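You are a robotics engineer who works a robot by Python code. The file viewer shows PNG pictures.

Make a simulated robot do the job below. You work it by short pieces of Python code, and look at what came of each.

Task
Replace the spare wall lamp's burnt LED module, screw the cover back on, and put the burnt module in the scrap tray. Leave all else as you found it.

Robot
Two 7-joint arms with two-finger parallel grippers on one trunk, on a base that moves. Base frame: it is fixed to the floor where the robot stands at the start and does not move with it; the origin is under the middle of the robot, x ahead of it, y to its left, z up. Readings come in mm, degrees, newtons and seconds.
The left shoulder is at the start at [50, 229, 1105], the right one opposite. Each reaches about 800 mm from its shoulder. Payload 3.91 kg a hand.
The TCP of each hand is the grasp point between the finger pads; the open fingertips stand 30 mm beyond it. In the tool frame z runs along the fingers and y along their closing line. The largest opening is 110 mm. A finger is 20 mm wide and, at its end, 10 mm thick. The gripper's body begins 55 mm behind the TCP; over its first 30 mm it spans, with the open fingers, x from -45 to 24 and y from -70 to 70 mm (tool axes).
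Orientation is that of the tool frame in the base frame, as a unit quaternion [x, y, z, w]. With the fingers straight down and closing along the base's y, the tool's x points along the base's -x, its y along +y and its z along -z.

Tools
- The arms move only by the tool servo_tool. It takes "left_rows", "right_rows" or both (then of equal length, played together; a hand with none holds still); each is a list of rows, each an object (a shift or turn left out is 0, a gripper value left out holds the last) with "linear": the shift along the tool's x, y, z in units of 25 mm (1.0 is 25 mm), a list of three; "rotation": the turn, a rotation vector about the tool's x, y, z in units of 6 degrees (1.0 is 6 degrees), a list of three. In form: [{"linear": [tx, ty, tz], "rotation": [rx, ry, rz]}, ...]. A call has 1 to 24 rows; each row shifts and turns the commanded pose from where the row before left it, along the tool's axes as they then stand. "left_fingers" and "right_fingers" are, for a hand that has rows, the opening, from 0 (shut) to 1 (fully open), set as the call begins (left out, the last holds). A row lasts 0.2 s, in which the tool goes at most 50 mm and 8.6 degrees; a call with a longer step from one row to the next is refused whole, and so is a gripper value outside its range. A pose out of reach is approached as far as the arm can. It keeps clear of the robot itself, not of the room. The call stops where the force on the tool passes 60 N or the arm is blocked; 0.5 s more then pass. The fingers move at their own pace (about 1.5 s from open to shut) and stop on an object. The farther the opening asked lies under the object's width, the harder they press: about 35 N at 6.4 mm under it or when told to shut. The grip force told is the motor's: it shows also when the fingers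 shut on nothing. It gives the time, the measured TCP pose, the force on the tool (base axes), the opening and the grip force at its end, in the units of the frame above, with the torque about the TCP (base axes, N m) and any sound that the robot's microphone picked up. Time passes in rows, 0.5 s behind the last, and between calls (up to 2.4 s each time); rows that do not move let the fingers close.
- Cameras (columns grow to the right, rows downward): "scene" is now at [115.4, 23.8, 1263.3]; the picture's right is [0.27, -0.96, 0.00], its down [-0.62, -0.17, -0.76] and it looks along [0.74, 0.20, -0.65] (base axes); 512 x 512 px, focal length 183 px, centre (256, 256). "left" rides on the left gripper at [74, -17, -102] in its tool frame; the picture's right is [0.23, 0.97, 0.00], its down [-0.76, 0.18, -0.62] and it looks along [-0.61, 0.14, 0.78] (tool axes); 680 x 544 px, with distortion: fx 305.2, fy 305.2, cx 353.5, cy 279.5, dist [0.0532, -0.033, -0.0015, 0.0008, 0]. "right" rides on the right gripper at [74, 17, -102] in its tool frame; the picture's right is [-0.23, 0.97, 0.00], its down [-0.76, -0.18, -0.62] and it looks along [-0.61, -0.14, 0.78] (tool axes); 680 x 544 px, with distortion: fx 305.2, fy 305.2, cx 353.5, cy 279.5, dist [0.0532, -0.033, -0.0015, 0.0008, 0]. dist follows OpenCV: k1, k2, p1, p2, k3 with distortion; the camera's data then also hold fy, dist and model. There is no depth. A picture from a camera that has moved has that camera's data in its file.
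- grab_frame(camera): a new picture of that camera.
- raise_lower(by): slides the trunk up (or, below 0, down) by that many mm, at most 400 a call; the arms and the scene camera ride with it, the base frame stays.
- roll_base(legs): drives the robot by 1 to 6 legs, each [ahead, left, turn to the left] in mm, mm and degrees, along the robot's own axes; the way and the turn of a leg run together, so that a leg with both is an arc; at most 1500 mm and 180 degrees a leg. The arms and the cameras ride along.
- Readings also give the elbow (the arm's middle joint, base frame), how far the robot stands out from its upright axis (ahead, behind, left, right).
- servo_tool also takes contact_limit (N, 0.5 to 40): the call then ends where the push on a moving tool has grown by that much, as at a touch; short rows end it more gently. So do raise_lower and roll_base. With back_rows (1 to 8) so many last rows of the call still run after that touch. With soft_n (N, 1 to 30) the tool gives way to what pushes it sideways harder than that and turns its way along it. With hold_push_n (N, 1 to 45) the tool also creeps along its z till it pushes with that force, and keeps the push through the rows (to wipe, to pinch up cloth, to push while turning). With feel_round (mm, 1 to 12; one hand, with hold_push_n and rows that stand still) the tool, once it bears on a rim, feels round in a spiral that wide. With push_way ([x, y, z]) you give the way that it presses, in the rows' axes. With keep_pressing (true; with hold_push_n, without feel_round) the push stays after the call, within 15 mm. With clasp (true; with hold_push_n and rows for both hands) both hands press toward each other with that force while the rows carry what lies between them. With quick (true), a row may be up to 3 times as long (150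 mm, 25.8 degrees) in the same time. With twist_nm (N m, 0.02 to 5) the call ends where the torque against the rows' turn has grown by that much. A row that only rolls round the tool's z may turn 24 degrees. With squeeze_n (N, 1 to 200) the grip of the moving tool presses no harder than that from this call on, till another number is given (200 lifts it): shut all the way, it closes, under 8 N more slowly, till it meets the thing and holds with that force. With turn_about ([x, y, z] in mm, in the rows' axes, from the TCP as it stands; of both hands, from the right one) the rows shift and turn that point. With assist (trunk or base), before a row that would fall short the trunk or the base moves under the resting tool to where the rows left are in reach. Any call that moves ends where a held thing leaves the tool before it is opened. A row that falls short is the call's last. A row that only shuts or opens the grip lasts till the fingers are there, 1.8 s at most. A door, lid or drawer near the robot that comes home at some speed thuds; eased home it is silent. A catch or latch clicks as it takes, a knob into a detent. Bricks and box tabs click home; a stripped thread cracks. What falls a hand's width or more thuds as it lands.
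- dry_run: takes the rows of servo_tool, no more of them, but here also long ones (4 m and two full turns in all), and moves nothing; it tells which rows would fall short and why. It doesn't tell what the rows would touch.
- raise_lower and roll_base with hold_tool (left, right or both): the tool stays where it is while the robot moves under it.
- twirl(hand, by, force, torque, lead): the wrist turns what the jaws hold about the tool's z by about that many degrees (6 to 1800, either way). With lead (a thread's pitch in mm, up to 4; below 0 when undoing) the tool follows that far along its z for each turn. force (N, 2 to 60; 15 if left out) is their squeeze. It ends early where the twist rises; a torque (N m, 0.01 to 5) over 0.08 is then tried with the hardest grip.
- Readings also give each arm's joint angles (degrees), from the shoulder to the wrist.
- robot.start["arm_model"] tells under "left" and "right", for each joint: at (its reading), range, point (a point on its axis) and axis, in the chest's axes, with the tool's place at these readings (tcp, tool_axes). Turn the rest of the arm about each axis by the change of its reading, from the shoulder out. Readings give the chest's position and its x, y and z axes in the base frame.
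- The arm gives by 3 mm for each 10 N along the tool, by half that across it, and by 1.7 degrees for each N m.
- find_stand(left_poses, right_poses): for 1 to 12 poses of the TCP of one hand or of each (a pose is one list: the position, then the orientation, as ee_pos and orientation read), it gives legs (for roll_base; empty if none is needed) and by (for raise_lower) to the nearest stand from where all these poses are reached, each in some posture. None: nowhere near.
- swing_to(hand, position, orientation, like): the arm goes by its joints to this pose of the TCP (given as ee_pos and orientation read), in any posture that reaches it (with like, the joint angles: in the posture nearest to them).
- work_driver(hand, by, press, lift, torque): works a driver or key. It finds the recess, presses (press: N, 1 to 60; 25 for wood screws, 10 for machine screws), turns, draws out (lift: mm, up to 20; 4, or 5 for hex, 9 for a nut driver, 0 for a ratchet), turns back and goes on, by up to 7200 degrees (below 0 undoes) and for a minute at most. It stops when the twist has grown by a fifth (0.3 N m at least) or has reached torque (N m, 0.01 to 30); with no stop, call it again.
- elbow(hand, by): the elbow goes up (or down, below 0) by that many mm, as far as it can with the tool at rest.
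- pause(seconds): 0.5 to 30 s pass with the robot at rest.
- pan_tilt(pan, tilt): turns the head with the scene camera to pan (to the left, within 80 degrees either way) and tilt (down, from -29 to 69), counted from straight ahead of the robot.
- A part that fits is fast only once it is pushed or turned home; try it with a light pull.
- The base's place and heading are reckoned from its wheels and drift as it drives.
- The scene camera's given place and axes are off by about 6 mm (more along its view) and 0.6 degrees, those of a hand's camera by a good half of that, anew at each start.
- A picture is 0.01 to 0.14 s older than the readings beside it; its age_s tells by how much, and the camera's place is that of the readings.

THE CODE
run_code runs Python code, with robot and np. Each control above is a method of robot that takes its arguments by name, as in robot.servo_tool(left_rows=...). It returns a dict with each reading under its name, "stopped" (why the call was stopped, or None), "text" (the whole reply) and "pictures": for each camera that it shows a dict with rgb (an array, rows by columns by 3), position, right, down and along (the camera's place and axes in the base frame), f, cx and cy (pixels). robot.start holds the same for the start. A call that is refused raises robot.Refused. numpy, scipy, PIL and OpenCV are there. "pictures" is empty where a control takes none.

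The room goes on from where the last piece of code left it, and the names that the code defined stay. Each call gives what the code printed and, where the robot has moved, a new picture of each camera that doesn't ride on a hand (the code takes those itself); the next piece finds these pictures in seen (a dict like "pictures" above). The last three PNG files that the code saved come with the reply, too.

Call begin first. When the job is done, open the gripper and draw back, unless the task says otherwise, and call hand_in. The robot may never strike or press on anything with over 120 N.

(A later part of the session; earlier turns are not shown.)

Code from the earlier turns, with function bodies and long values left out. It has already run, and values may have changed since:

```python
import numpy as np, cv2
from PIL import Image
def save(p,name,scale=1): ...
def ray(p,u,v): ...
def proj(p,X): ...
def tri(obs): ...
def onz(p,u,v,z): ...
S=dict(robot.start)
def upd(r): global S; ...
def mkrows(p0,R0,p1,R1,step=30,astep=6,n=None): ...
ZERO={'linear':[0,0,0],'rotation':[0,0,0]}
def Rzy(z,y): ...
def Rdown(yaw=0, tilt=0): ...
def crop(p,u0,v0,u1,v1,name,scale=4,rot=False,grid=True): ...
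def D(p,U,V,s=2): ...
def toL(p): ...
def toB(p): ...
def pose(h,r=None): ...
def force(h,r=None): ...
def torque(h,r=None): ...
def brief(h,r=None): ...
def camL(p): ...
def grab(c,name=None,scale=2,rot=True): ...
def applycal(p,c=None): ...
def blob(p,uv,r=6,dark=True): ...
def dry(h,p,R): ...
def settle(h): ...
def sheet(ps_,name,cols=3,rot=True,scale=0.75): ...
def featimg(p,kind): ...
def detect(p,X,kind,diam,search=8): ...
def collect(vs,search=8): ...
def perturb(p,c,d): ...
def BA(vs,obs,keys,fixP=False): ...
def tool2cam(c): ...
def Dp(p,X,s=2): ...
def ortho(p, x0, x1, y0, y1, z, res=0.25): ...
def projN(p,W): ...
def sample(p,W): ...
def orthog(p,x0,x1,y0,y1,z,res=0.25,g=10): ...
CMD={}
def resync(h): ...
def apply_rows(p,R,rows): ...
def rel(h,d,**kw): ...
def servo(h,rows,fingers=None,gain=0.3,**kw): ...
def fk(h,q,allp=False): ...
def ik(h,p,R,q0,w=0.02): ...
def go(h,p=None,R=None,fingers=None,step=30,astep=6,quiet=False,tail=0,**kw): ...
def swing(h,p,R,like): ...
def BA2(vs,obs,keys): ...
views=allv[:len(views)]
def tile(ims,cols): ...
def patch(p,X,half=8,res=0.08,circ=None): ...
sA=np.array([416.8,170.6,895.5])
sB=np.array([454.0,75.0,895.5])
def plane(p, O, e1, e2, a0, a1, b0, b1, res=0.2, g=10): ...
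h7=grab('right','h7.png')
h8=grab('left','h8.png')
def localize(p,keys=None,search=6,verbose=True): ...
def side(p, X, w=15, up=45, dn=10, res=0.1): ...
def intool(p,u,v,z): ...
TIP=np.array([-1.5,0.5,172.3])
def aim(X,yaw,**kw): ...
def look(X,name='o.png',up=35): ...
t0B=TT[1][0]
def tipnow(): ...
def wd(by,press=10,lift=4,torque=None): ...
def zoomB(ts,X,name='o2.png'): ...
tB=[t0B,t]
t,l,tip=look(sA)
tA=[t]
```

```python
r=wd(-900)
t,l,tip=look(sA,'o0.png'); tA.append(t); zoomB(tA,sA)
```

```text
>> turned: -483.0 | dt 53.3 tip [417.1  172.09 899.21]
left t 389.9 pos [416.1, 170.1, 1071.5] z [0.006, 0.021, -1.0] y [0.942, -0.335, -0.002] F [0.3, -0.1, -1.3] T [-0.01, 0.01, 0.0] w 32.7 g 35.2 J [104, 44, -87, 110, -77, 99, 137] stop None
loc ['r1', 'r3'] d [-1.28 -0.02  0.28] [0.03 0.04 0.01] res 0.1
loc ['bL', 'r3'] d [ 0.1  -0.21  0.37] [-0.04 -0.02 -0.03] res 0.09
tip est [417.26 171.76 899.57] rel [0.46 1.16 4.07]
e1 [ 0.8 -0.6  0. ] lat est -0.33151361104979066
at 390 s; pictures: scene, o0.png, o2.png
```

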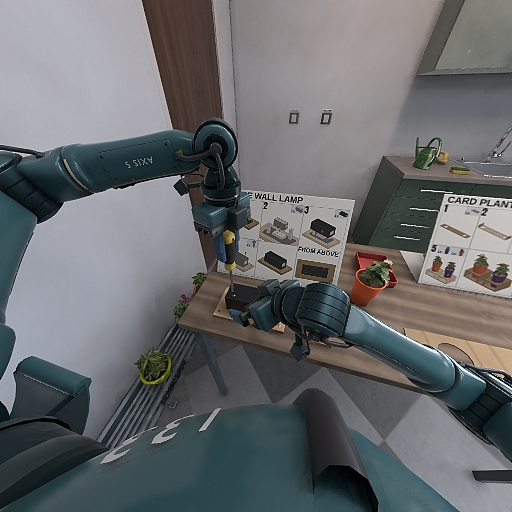

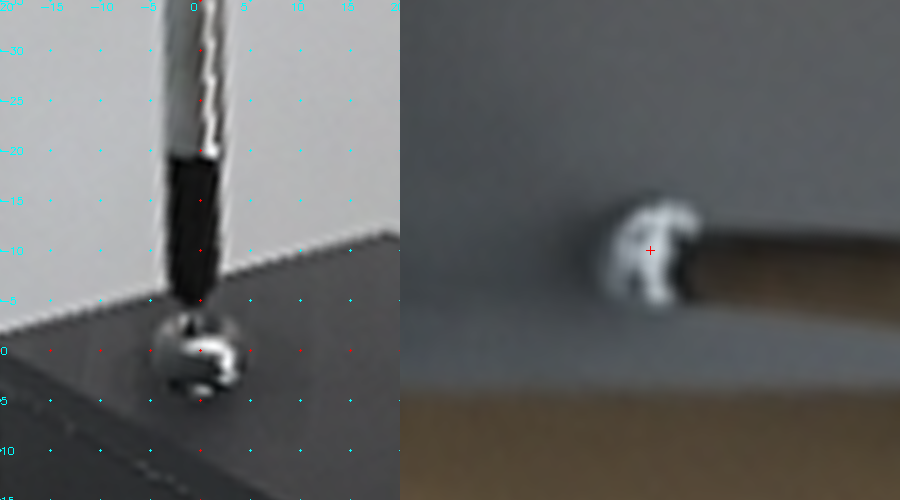

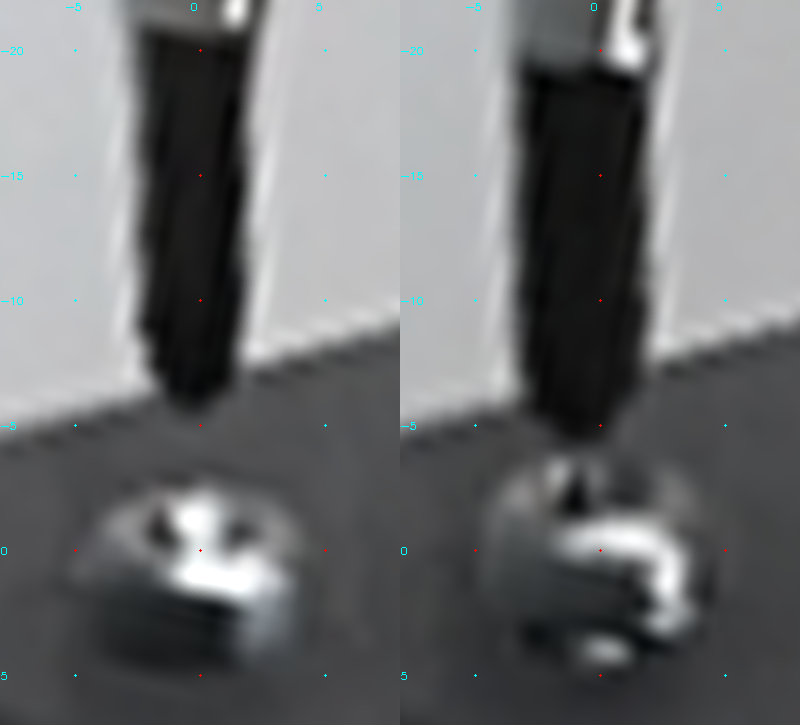

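```python
rel('left',[0,0,4],step=4)
aim(sA+[0,0,8],90); aim(sA+[0,0,6.5],90)
t,l,tip=look(sA,'o0.png')
r=wd(-1200)
t,l,tip=look(sA,'o.png'); tA.append(t); zoomB(tA,sA)
```

```text
left t 390.4 pos [416.0, 170.3, 1076.6] z [0.006, 0.021, -1.0] y [0.942, -0.335, -0.002] F [0.3, 0.5, -0.8] T [-0.0, 0.01, -0.01] w 32.7 g 35.1 J [105, 44, -87, 109, -76, 100, 137] stop None
left t 396.9 pos [417.2, 169.2, 1077.5] z [0.001, 0.002, -1.0] y [-1.0, -0.004, -0.001] F [0.1, 0.0, 0.2] T [0.0, 0.0, -0.01] w 32.7 g 34.8 J [98, 44, -79, 109, -79, 104, -23] stop None
left t 397.6 pos [416.0, 169.1, 1074.6] z [0.0, 0.0, -1.0] y [-1.0, -0.007, 0.0] F [-0.2, -0.0, -1.0] T [0.01, -0.02, 0.02] w 32.7 g 35.0 J [98, 44, -79, 109, -79, 104, -23] stop None
loc ['r1', 'r3'] d [-1.19 -0.11  0.19] [0.03 0.04 0.  ] res 0.09
loc ['r3'] d [0.03 0.42 0.13] [ 0.03 -0.   -0.  ] res 0.04
tip est [415.56 171.14 902.43] rel [-1.24  0.54  6.93]
e1 [ 0.8 -0.6  0. ] lat est -1.31904042962122
>> turned: -728.0 | dt 50.0 tip [417.89 173.08 902.2 ]
left t 447.6 pos [417.1, 172.1, 1074.5] z [0.007, 0.015, -1.0] y [0.849, -0.529, -0.002] F [-1.1, 0.3, -0.7] T [-0.03, 0.0, -0.05] w 32.7 g 34.8 J [103, 44, -84, 109, -77, 102, 124] stop None
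loc ['r1', 'r3'] d [-1.24 -0.05  0.3 ] [ 0.04  0.05 -0.  ] res 0.1
loc ['bL', 'bR', 'r1', 'r3'] d [-0.77 -0.28  0.75] [-0.05  0.03 -0.06] res 0.13
tip est [417.02 172.63 902.95] rel [0.22 2.03 7.45]
e1 [ 0.8 -0.6  0. ] lat est -1.0400103503834972
at 448 s; pictures: scene, o0.png, o.png, o2.png
```

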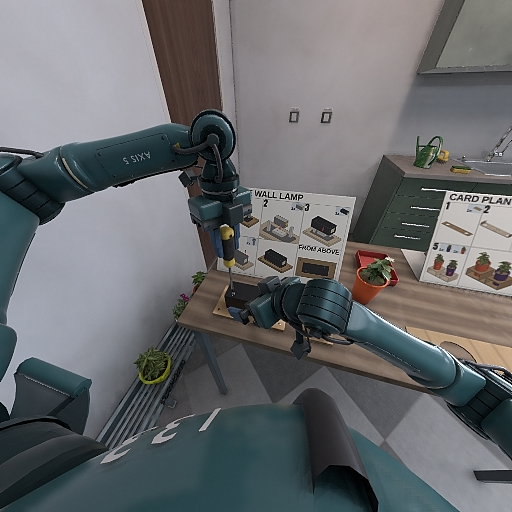

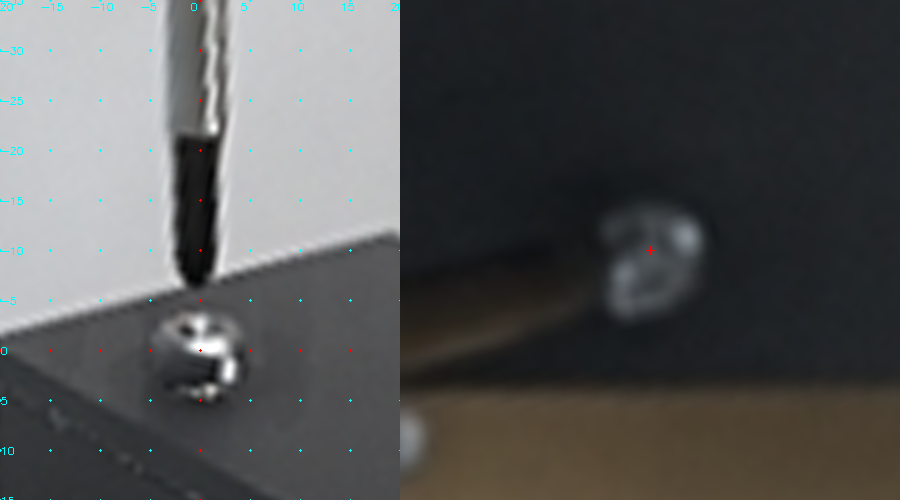

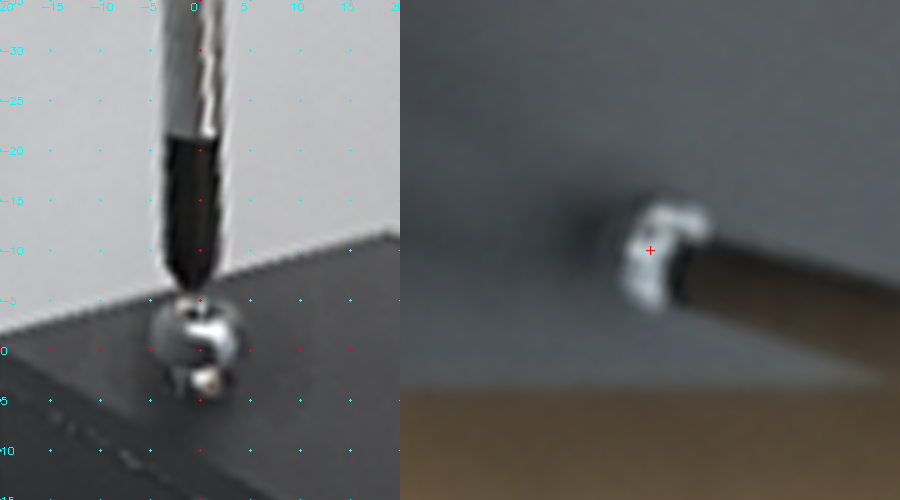

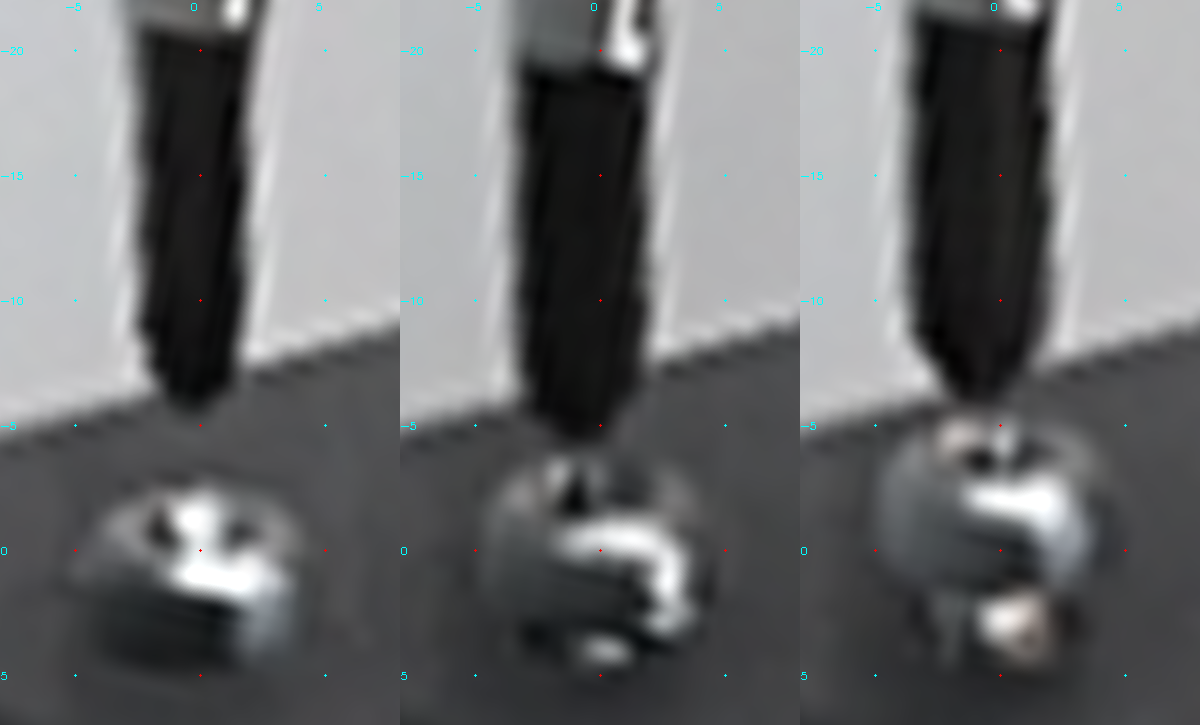

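```python
rel('left',[0,0,4],step=4)
aim(sA+[0,0,10],90); aim(sA+[0,0,8.5],90)
t,l,tip=look(sA,'o0.png')
r=wd(-900)
t,l,tip=look(sA,'o.png'); tA.append(t); zoomB([tA[0]]+tA[-2:],sA)
```

```text
left t 448.2 pos [417.4, 171.4, 1079.3] z [0.007, 0.015, -1.0] y [0.849, -0.529, -0.002] F [-0.1, 0.9, 0.0] T [0.01, -0.01, 0.02] w 32.7 g 35.1 J [104, 44, -84, 108, -76, 102, 124] stop None
left t 454.1 pos [416.2, 170.5, 1077.7] z [-0.001, -0.002, -1.0] y [-1.0, -0.004, 0.001] F [0.4, 0.5, -0.9] T [0.01, -0.01, -0.01] w 32.7 g 35.7 J [102, 44, -82, 108, -77, 103, -23] stop None
left t 454.8 pos [417.2, 169.4, 1076.5] z [-0.001, -0.002, -1.0] y [-1.0, -0.005, 0.001] F [0.3, 0.2, -1.5] T [-0.03, 0.03, 0.03] w 32.5 g 35.1 J [101, 44, -82, 108, -77, 102, -23] stop None
loc ['r1', 'r3'] d [-1.25 -0.09  0.19] [0.03 0.04 0.  ] res 0.1
loc ['r3'] d [ 0.37 -0.53 -0.22] [-0.04 -0.03 -0.  ] res 0.06
tip est [416.93 169.97 903.98] rel [ 0.13 -0.63  8.48]
e1 [ 0.8 -0.6  0. ] lat est 0.4819815622953552
>> turned: -828.0 | dt 51.2 tip [417.36 172.82 903.  ]
left t 506.0 pos [416.2, 171.6, 1075.3] z [0.008, 0.016, -1.0] y [0.88, -0.475, -0.0] F [-0.9, -1.1, -0.7] T [0.01, 0.02, 0.0] w 32.5 g 34.9 J [107, 44, -88, 109, -75, 100, 127] stop None
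loc ['r1', 'r3'] d [-1.19 -0.08  0.29] [0.03 0.04 0.  ] res 0.1
loc ['bL', 'bR', 'r3'] d [ 1.17 -0.67 -0.06] [-0.04 -0.06 -0.  ] res 0.1
tip est [418.72 172.02 902.94] rel [1.92 1.42 7.44]
e1 [ 0.8 -0.6  0. ] lat est 0.6875967865497691
at 506 s; pictures: scene, o0.png, o.png, o2.png
```

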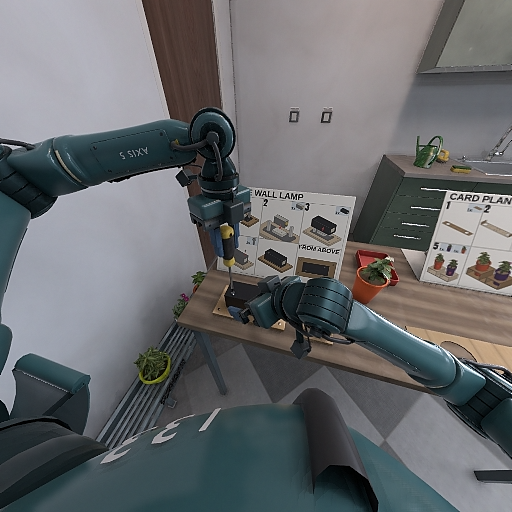

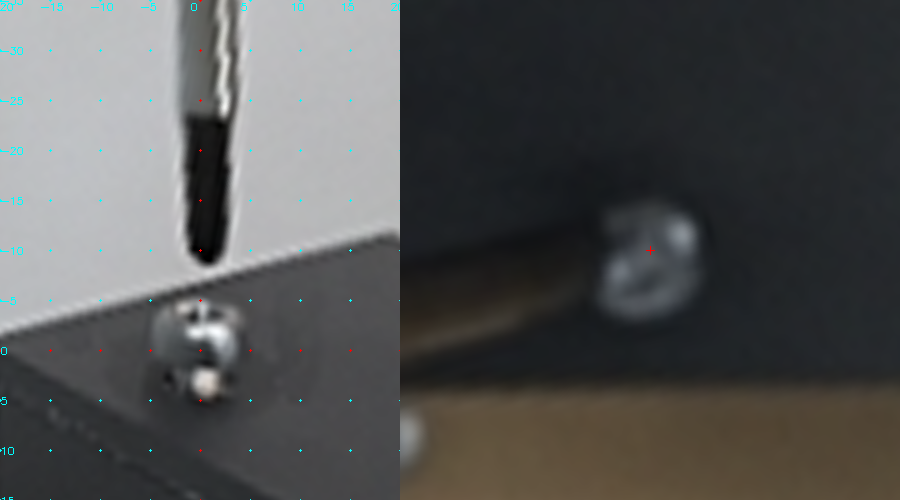

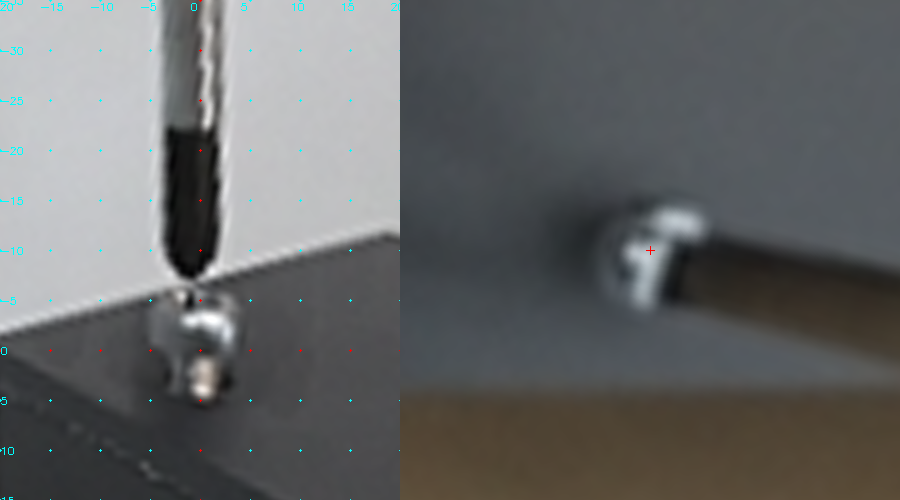

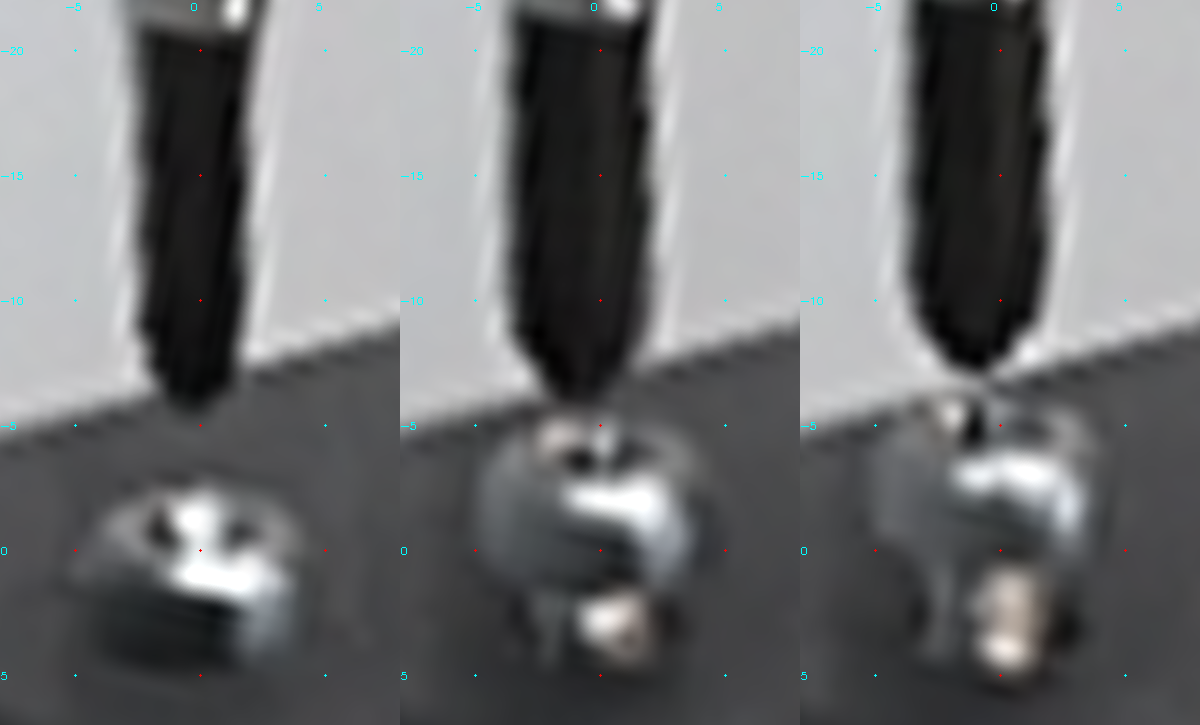

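```python
rel('left',[0,0,40],step=10)
go('left',[340,350,1150],Rdown(90,0))
go('right',[400,60,1000],Rdown(20,10))
YL=0.7
go('right',[435,122,975],Rdown(-90+YL,0),tail=2)
c1=localize(grab('right','c1.png'))
Image.fromarray(orthog(c1,385,485,20,230,892,0.2)).save('o.png')
print('edge',onz(*D(views[0],620,1087),820),onz(*D(views[0],1359,835),820))
print('flower',tri([D(h8,1235,845),D(h7,1170,710)]), 'leaf',onz(*D(h8,1000,775),960),onz(*D(h8,1110,965),960),'rim',onz(*D(h8,965,850),920))
```

```text
left t 507.2 pos [417.9, 173.2, 1116.8] z [0.008, 0.016, -1.0] y [0.88, -0.475, -0.0] F [-0.5, 0.8, -0.1] T [0.01, -0.01, 0.02] w 32.5 g 34.6 J [110, 43, -86, 105, -71, 104, 126] stop None
left t 513.3 pos [339.2, 347.5, 1150.5] z [0.003, 0.007, -1.0] y [-1.0, -0.004, -0.004] F [0.2, 0.5, -0.3] T [0.01, -0.01, 0.01] w 32.5 g 35.0 J [121, 75, -88, 115, -68, 115, -45] stop None
right t 515.4 pos [400.4, 60.5, 1004.3] z [0.165, 0.054, -0.985] y [-0.338, 0.941, -0.005] F [-0.1, 0.4, 0.4] T [0.0, 0.0, 0.0] w 110.2 g 0.2 J [80, 5, -73, 100, -108, 104, -111] stop None
right t 519.7 pos [433.9, 120.4, 973.9] z [-0.002, 0.004, -1.0] y [1.0, 0.021, -0.002] F [1.4, 0.1, -0.7] T [0.01, 0.01, 0.03] w 110.2 g 0.1 J [83, -8, -79, 71, -100, 99, -13] stop None
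loc ['bL', 'r3'] d [-0.28  0.02  1.03] [-0.03 -0.01  0.  ] res 0.09
edge [336.79  51.9  820.  ] [ 340.31 -256.26  820.  ]
flower (array([ 550.64, -210.66,  996.14]), [0.29, 0.29]) leaf [ 531.72 -168.45  960.  ] [ 519.46 -220.48  960.  ] rim [ 524.03 -180.93  920.  ]
at 520 s; pictures: scene, c1.png, o.png
```

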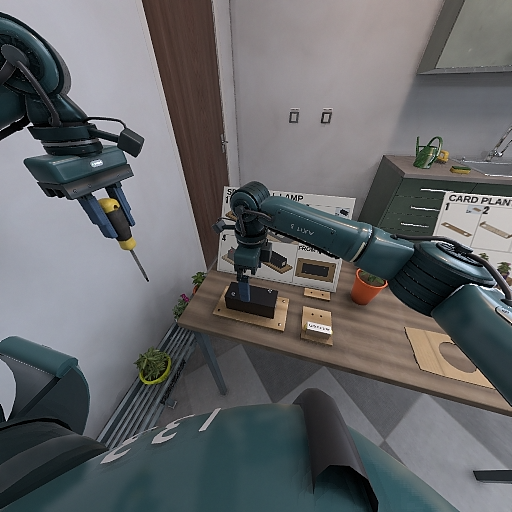

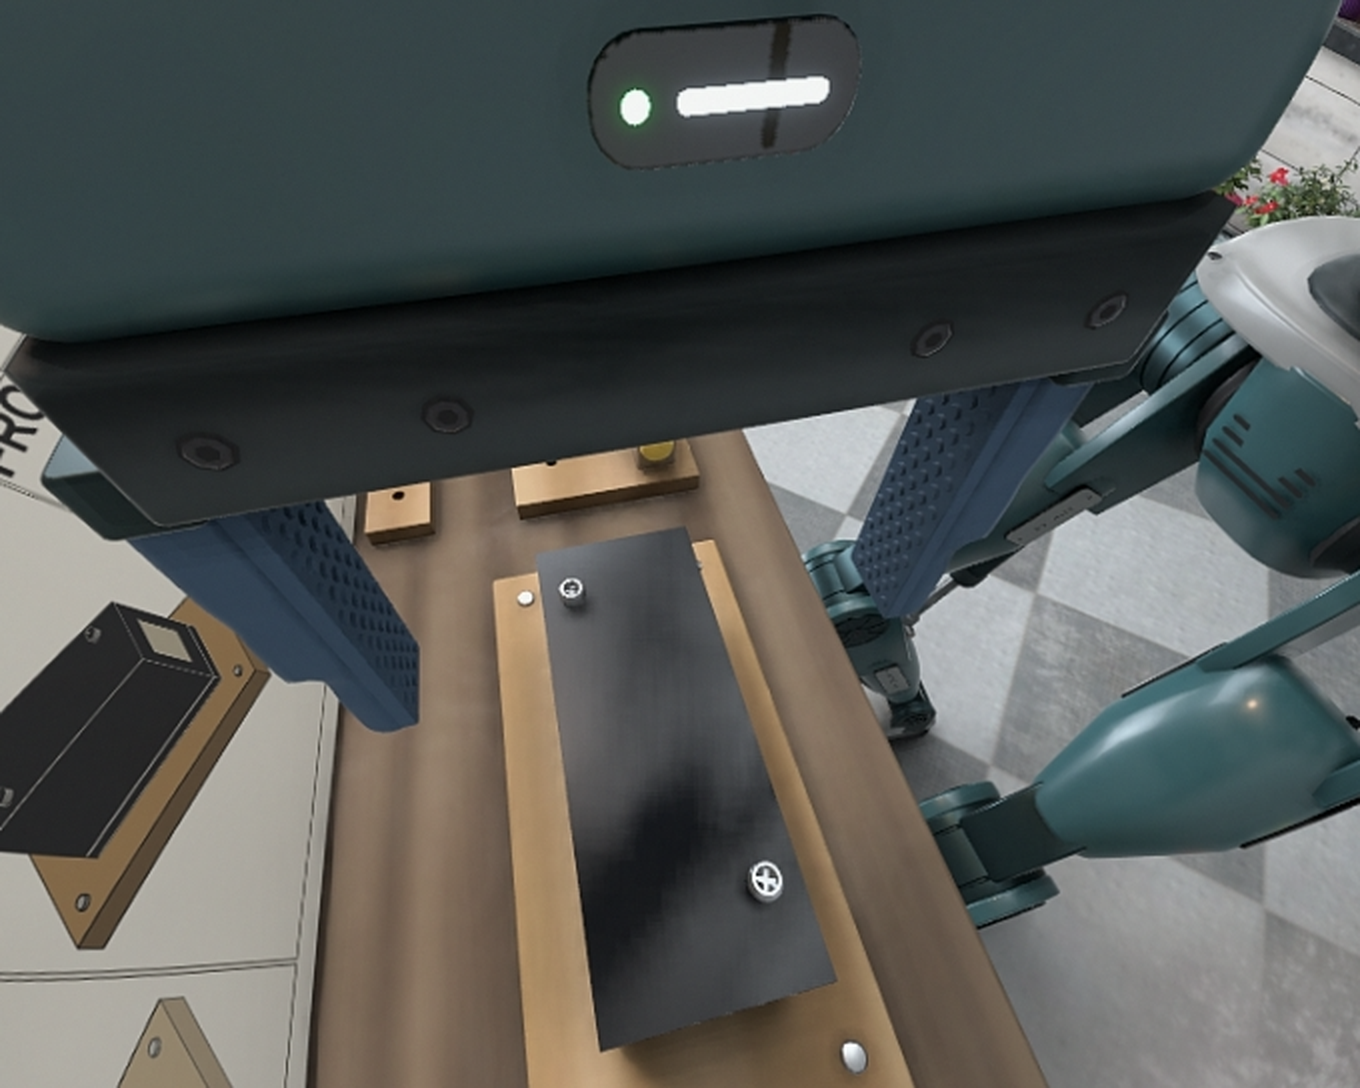

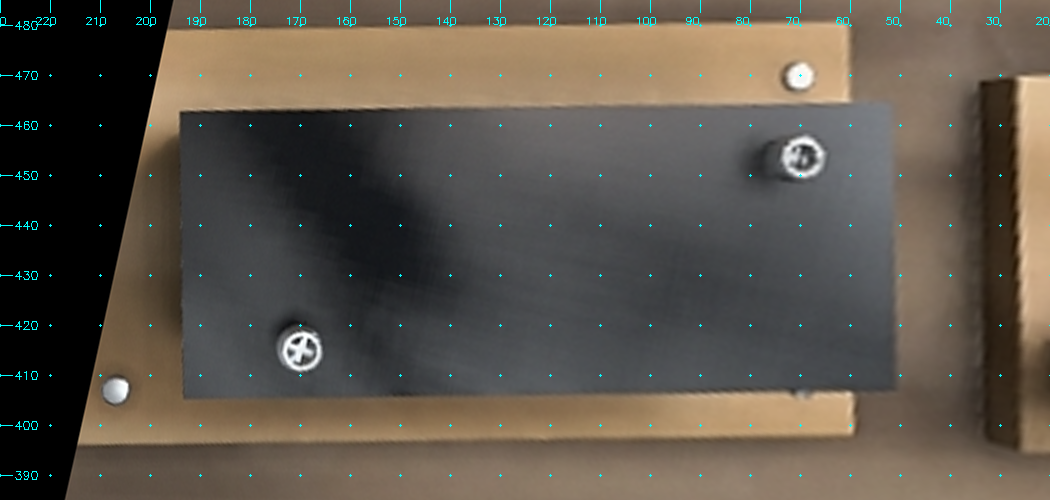

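```python
RC=Rdown(-90+YL,0); CC=np.array([435.0,122.4,888.])
go('right',CC+[0,0,45],RC,fingers=0.7,step=15,tail=1)
go('right',CC,RC,step=6,contact_limit=6,tail=2)
c2=localize(grab('right','c2.png'))
servo('right',[ZERO]*7,fingers=0.0,squeeze_n=25); brief('right')
c3=localize(grab('right','c3.png')); COV_PICK=(pose('right'),CMD['right'])
```

```text
right t 520.7 pos [434.0, 121.7, 932.3] z [-0.005, 0.004, -1.0] y [1.0, 0.021, -0.005] F [0.7, 0.4, 0.6] T [0.01, -0.01, -0.01] w 77.6 g 0.0 J [79, -8, -83, 70, -103, 94, -14] stop None
right t 523.0 pos [434.8, 121.7, 888.4] z [-0.001, -0.002, -1.0] y [1.0, 0.014, -0.001] F [0.3, 0.5, 0.3] T [0.02, -0.01, 0.0] w 77.6 g 0.1 J [75, -8, -86, 69, -106, 90, -14] stop None
no landmarks
right t 525.4 pos [435.0, 121.7, 888.5] z [-0.001, -0.002, -1.0] y [1.0, 0.014, -0.001] F [0.1, 0.2, -0.2] T [0.04, 0.02, -0.02] w 58.0 g 21.4 J [75, -8, -86, 69, -106, 90, -14] stop None
no landmarks
at 525 s; pictures: scene, c2.png, c3.png
```

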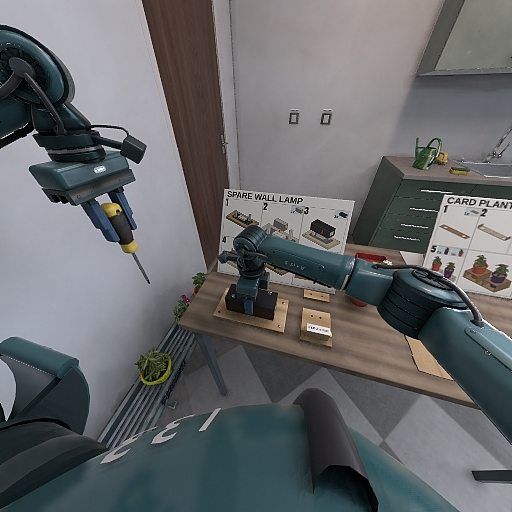

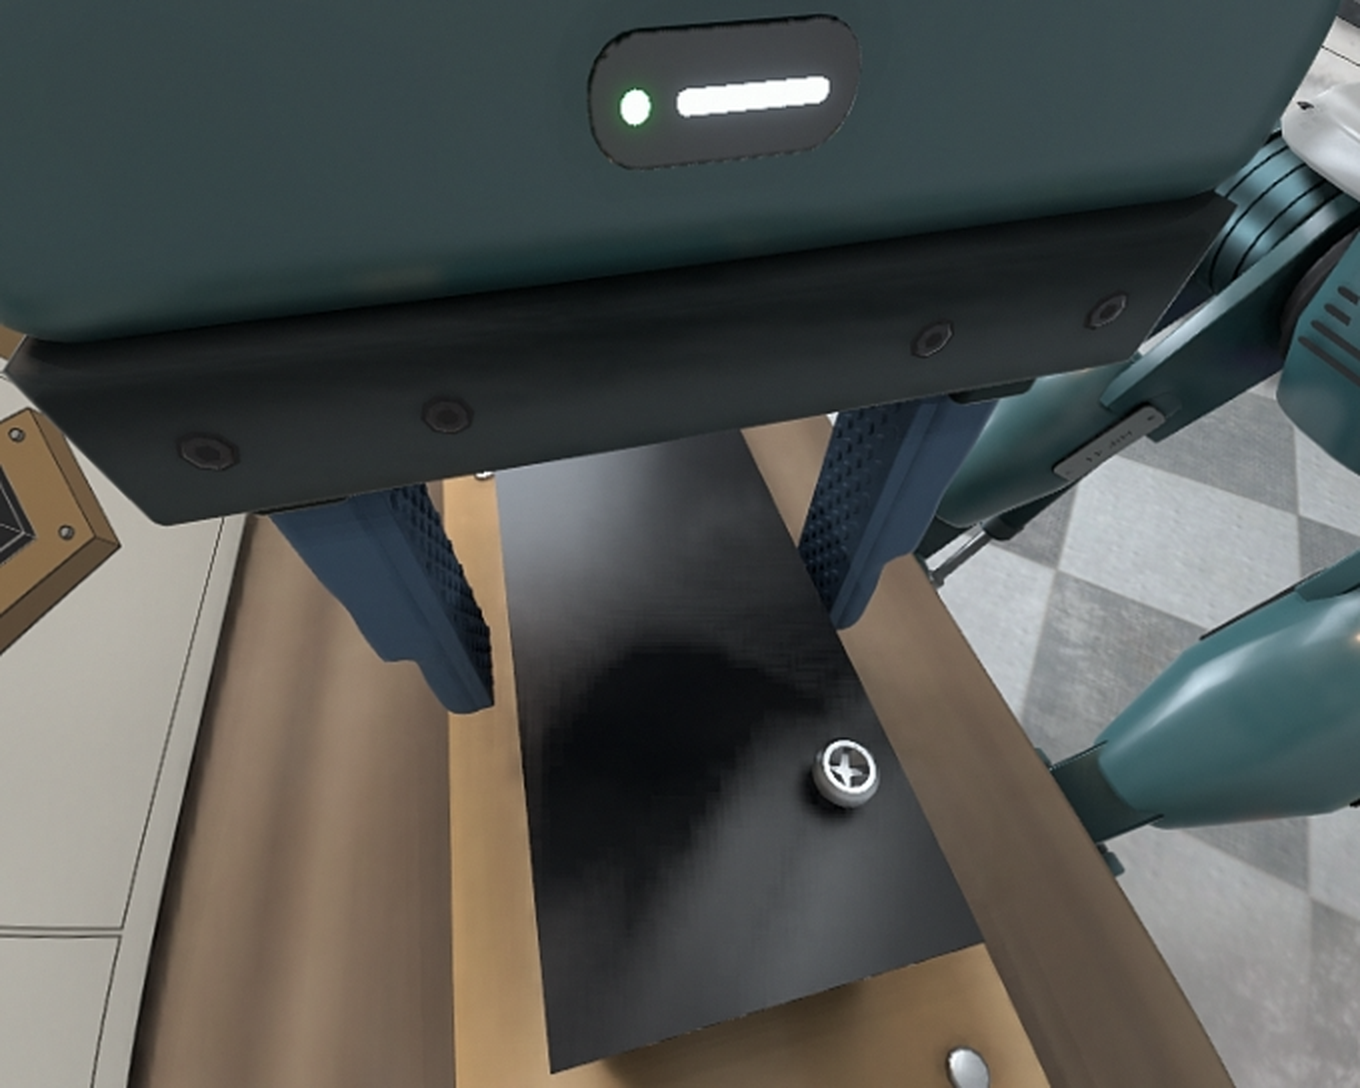

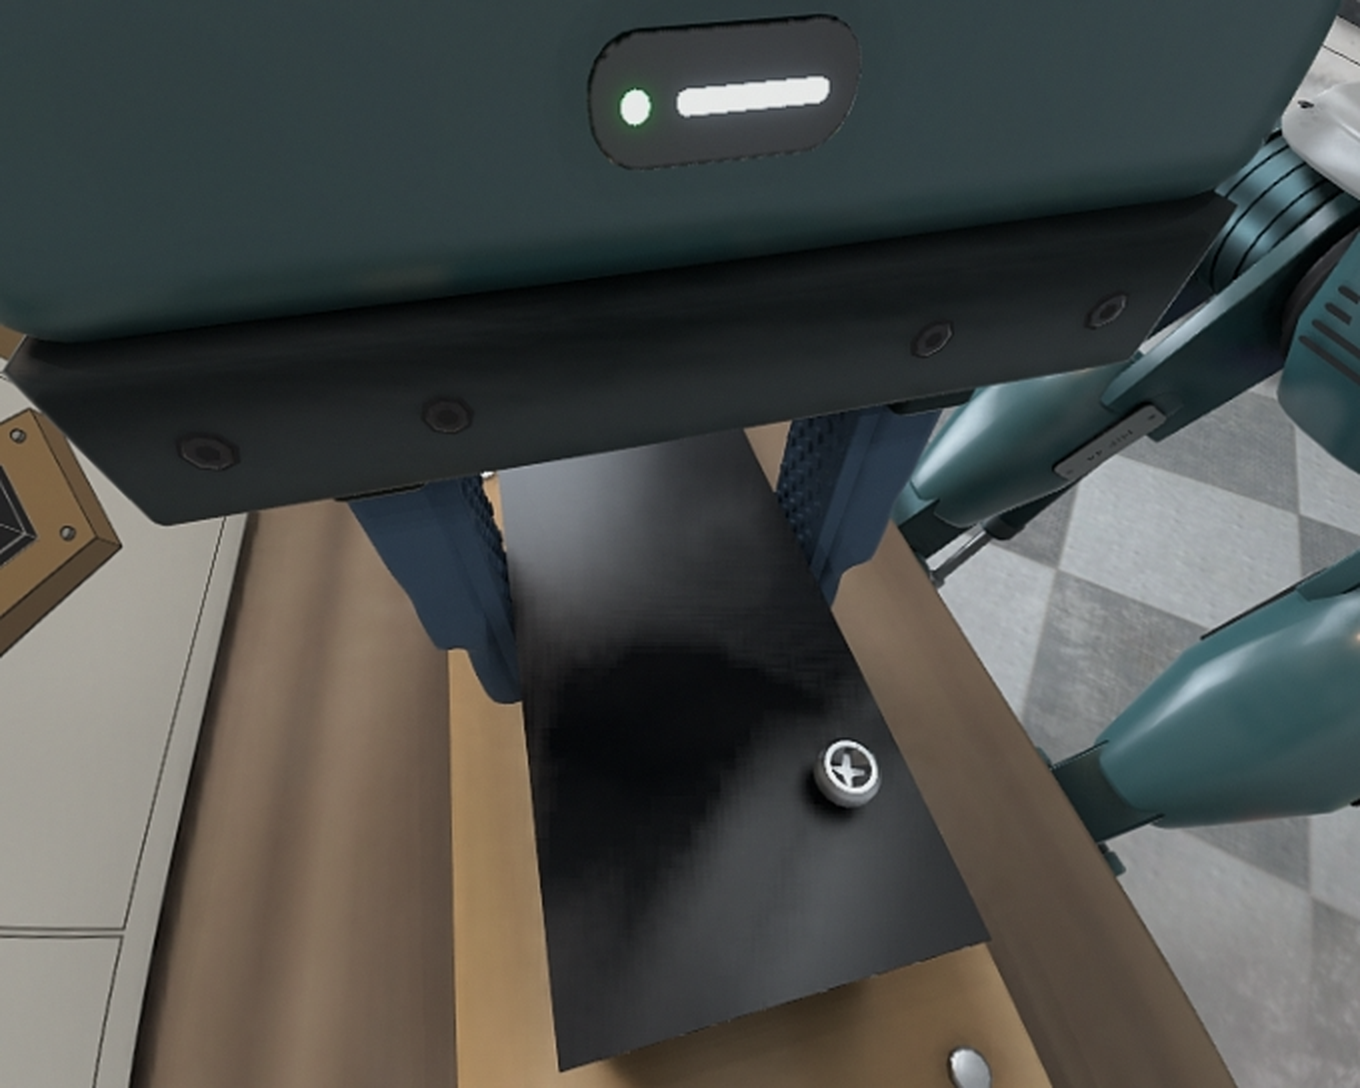

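```python
REF=[c3]
for dz in (3,4,5):
    r=rel('right',[0,0,dz],step=1.0,contact_limit=7,tail=2)
    REF.append(grab('right'))
    if r['stopped']: break
def cropR(p,U0,V0,U1,V1,k=2):
    a=np.ascontiguousarray(np.asarray(p['rgb']).astype(np.uint8)[::-1,::-1][V0//2:V1//2,U0//2:U1//2])
    return cv2.resize(a,None,fx=2*k,fy=2*k,interpolation=cv2.INTER_CUBIC)
Image.fromarray(np.hstack([cropR(p,740,680,1060,1088,1) for p in REF])).save('o.png')
```

```text
right t 526.6 pos [435.8, 121.6, 889.0] z [-0.001, -0.002, -1.0] y [1.0, 0.014, -0.001] F [-0.0, -0.3, -2.2] T [-0.0, 0.01, -0.04] w 58.0 g 21.2 J [75, -8, -86, 69, -106, 90, -14] stop None
right t 528.0 pos [434.8, 122.3, 893.7] z [-0.001, -0.002, -1.0] y [1.0, 0.014, -0.001] F [-0.5, 0.3, -3.1] T [0.01, -0.03, -0.02] w 58.0 g 20.5 J [76, -8, -86, 69, -105, 91, -14] stop None
right t 529.6 pos [434.1, 122.7, 898.4] z [-0.001, -0.002, -1.0] y [1.0, 0.011, -0.001] F [-0.7, -0.1, -2.8] T [-0.01, 0.02, -0.03] w 58.0 g 21.2 J [76, -8, -86, 69, -105, 91, -14] stop None
at 530 s; pictures: scene, o.png
```

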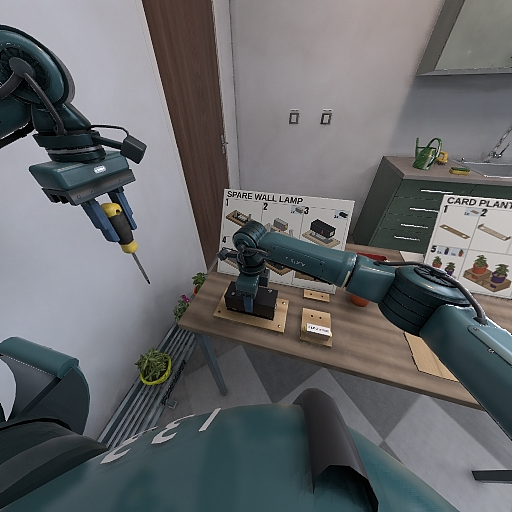

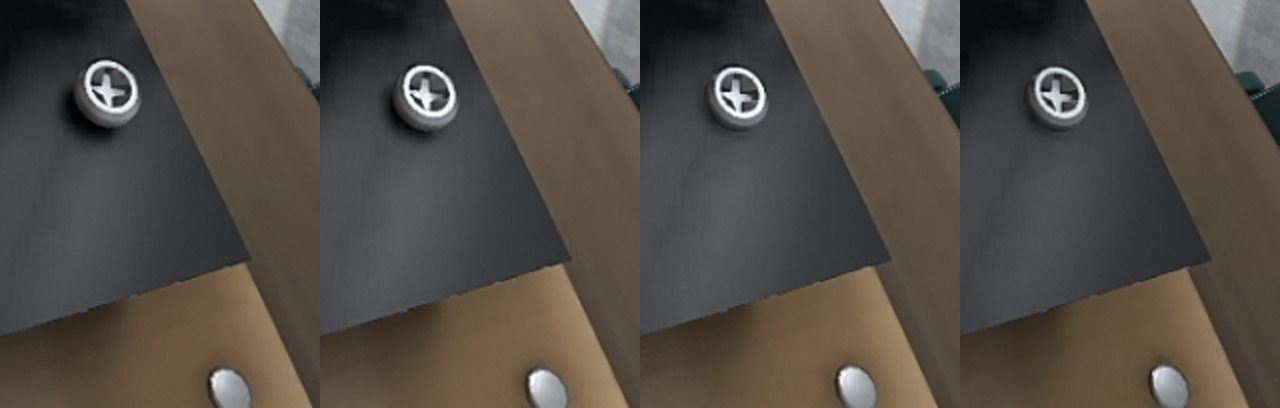

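```python
for dz in (8,15,20,25):
    r=rel('right',[0,0,dz],step=2.5,contact_limit=7,tail=2)
    REF.append(grab('right'))
    if r['stopped']: break
save(dict(rgb=np.asarray(REF[-1]['rgb'])[::-1,::-1]),'t.png',2)
```

```text
right t 531.0 pos [435.1, 122.5, 907.3] z [-0.001, -0.002, -1.0] y [1.0, 0.014, -0.001] F [0.3, -0.0, -2.4] T [0.01, -0.01, 0.01] w 58.0 g 21.1 J [77, -8, -85, 70, -104, 92, -14] stop None
right t 532.8 pos [434.3, 121.5, 921.3] z [-0.001, -0.002, -1.0] y [1.0, 0.014, -0.001] F [0.8, -0.0, -2.7] T [0.04, 0.03, 0.01] w 58.0 g 20.5 J [78, -8, -84, 70, -104, 93, -13] stop None
right t 535.0 pos [433.9, 121.4, 942.5] z [-0.001, -0.002, -1.0] y [1.0, 0.014, -0.001] F [0.1, -0.2, -2.8] T [-0.0, -0.03, 0.04] w 58.0 g 21.0 J [80, -8, -83, 71, -102, 95, -13] stop None
right t 537.6 pos [434.0, 121.5, 967.1] z [-0.001, -0.002, -1.0] y [1.0, 0.014, -0.001] F [0.2, 0.4, -1.8] T [-0.01, 0.03, 0.01] w 58.0 g 20.9 J [83, -8, -81, 71, -100, 97, -13] stop None
at 538 s; pictures: scene, t.png
```

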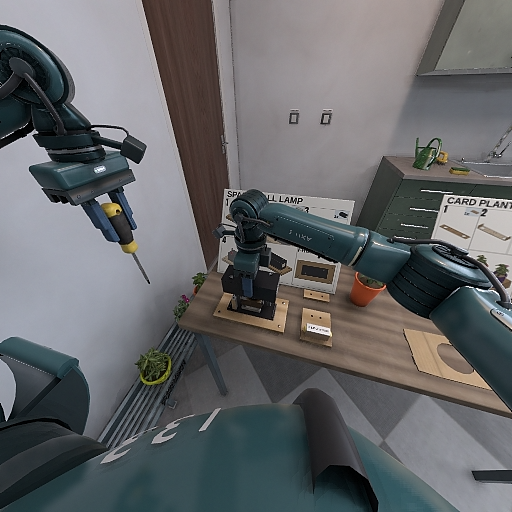

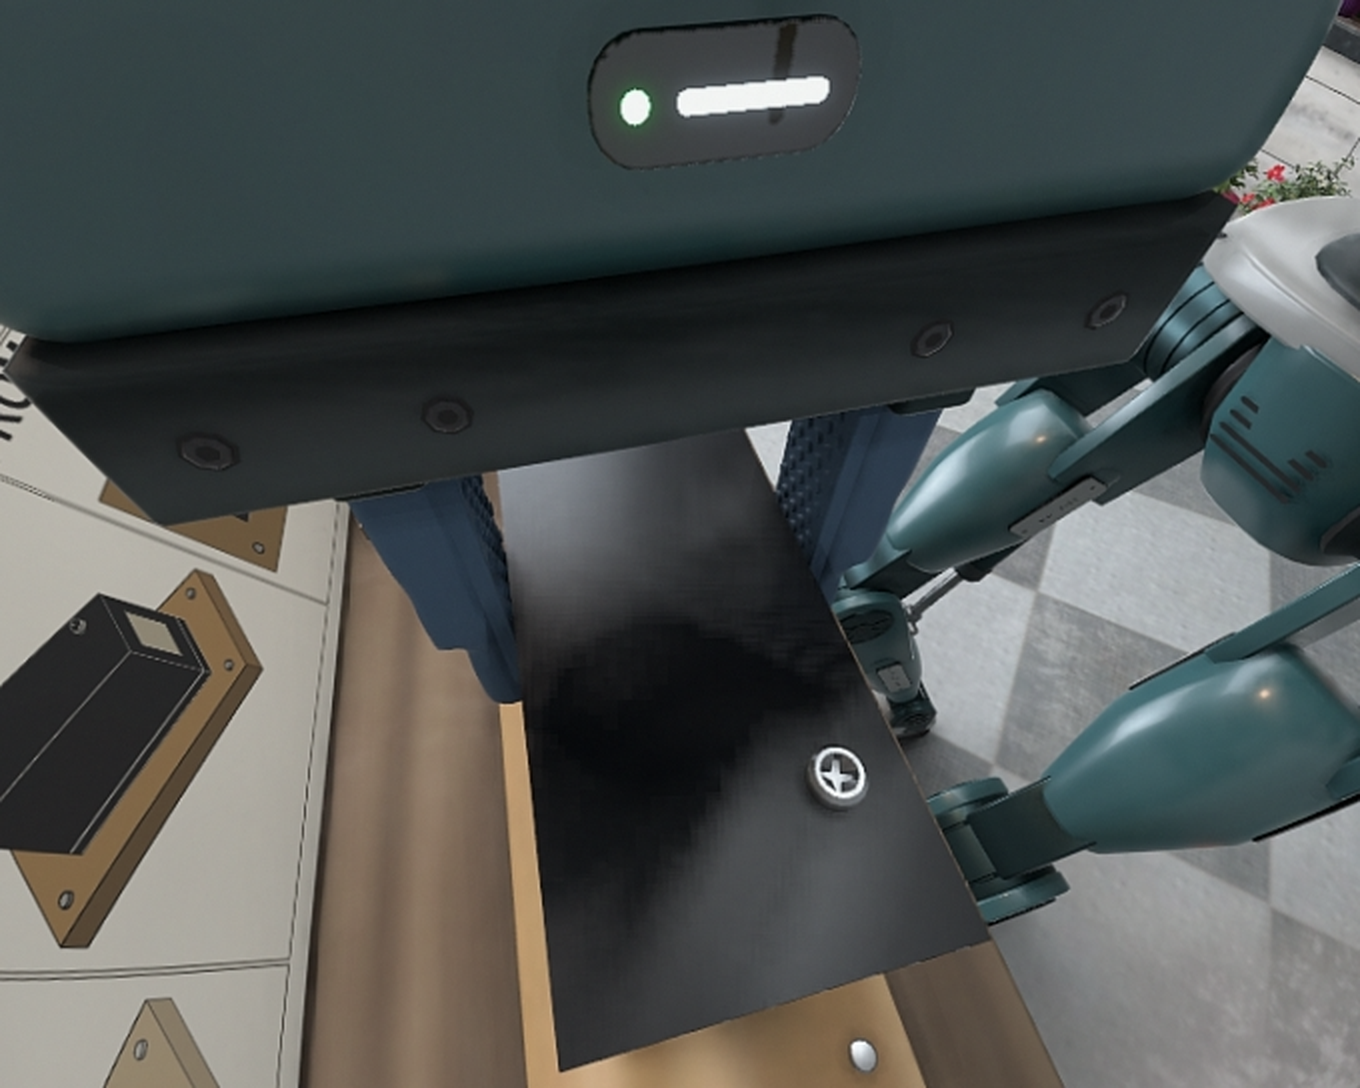

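```python
go('right',[400,-210,968],RC,step=20)
go('right',[400,-210,880],RC,step=12,tail=1)
r=go('right',[400,-210,860],RC,step=1.2,contact_limit=4)
c4=grab('right','t.png')
```

```text
right t 541.5 pos [401.5, -209.7, 967.2] z [-0.001, -0.002, -1.0] y [1.0, 0.014, -0.001] F [0.1, 0.3, -2.9] T [0.0, -0.01, -0.02] w 58.0 g 20.9 J [75, 53, -73, 118, -96, 99, -28] stop None
right t 543.5 pos [398.0, -211.3, 878.4] z [-0.003, -0.003, -1.0] y [1.0, 0.014, -0.003] F [0.5, -0.3, -1.9] T [-0.03, -0.01, -0.02] w 58.0 g 21.3 J [66, 53, -79, 116, -107, 89, -29] stop None
right t 546.9 pos [397.9, -211.0, 868.6] z [-0.001, -0.002, -1.0] y [1.0, 0.014, -0.001] F [0.6, 0.2, -2.0] T [-0.0, 0.01, -0.01] w 58.0 g 21.4 J [64, 53, -79, 115, -108, 88, -30] stop stopped in row 14 (right hand): the force on the tool changed by as much as was asked; the commanded pose now lies on the row's line, as far along as the tool got
at 547 s; pictures: scene, t.png
```

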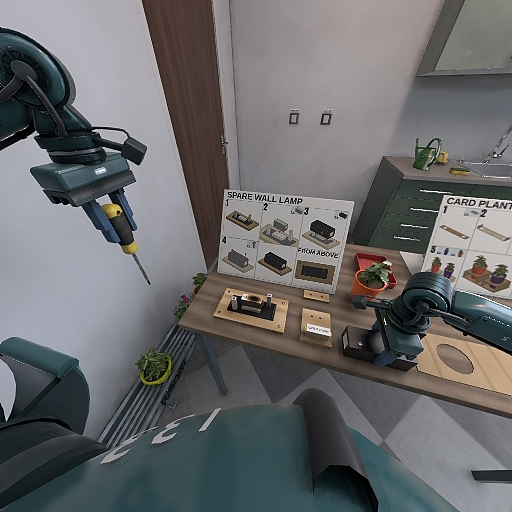

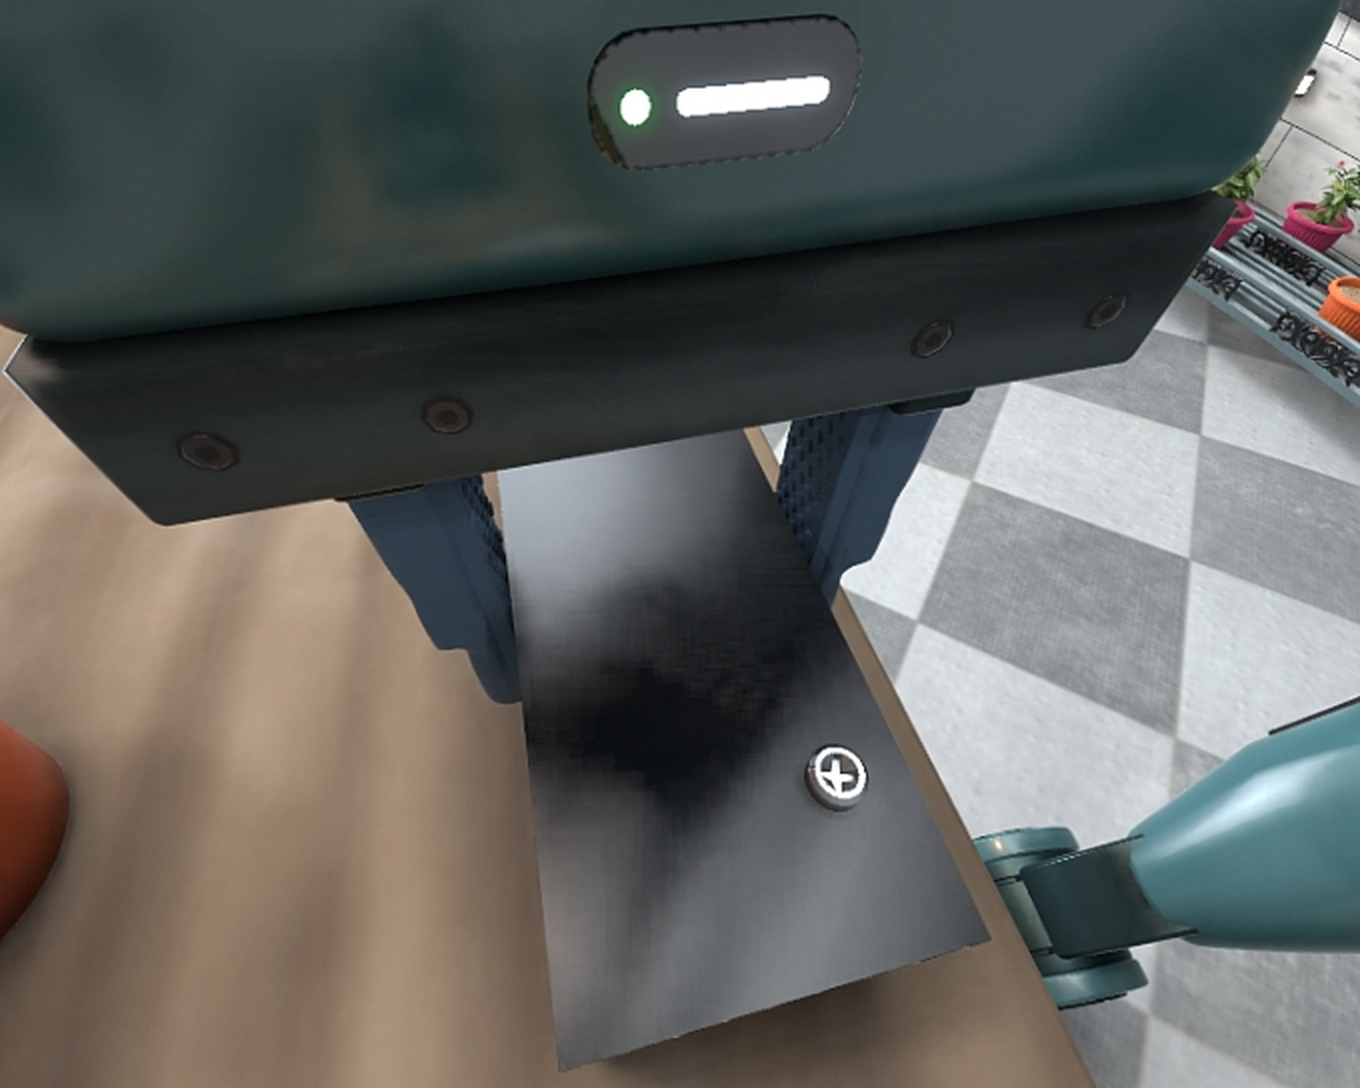

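```python
rel('right',[0,0,-1.0],tail=3); COV_PARK=(pose('right'),CMD['right'])
servo('right',[ZERO]*5,fingers=0.72); brief('right')
c5=grab('right')
rel('right',[0,0,100],step=12,tail=1); c6=grab('right')
go('right',[435,122,975],RC,fingers=1.0,tail=2)
m1=localize(grab('right','m1.png'))
go('right',[410,110,960],Rdown(0,0),tail=2)
m2=localize(grab('right','m2.png'))
sheet([c5,c6],'sh.png',cols=2,scale=1)
```

```text
right t 547.7 pos [398.1, -211.0, 868.6] z [-0.001, -0.002, -1.0] y [1.0, 0.014, -0.001] F [0.1, -0.8, -0.9] T [0.08, 0.03, 0.02] w 58.0 g 21.2 J [64, 53, -79, 115, -108, 88, -30] stop None
right t 549.3 pos [397.6, -210.7, 866.8] z [-0.001, -0.002, -1.0] y [1.0, 0.014, -0.001] F [0.0, 0.0, -0.3] T [-0.0, -0.04, 0.01] w 79.0 g 0.0 J [64, 53, -79, 115, -108, 88, -30] stop None
right t 551.5 pos [398.2, -209.6, 965.8] z [-0.001, -0.002, -1.0] y [1.0, 0.014, -0.001] F [0.4, -1.4, 0.5] T [-0.03, -0.01, 0.03] w 79.0 g 0.1 J [74, 53, -72, 118, -96, 99, -28] stop None
right t 554.4 pos [433.8, 121.3, 973.0] z [-0.001, -0.004, -1.0] y [1.0, 0.014, -0.001] F [0.4, 0.3, 0.5] T [-0.0, -0.03, -0.01] w 110.0 g 0.1 J [84, -8, -82, 71, -99, 97, -12] stop None
loc ['bL', 'r1', 'r2', 'r3'] d [ 0.66 -0.21  0.25] [-0.04 -0.06 -0.12] res 0.17
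right t 557.9 pos [410.3, 109.6, 959.0] z [0.004, -0.002, -1.0] y [-0.004, 1.0, -0.002] F [0.3, -0.1, 0.5] T [0.0, 0.04, 0.01] w 110.0 g 0.2 J [85, -4, -87, 80, -96, 93, -96] stop None
loc ['hL', 'hR', 'r1', 'r2', 'r3'] d [-0.04 -0.34  0.48] [-0.02 -0.   -0.02] res 0.16
at 558 s; pictures: scene, m1.png, m2.png, sh.png
```

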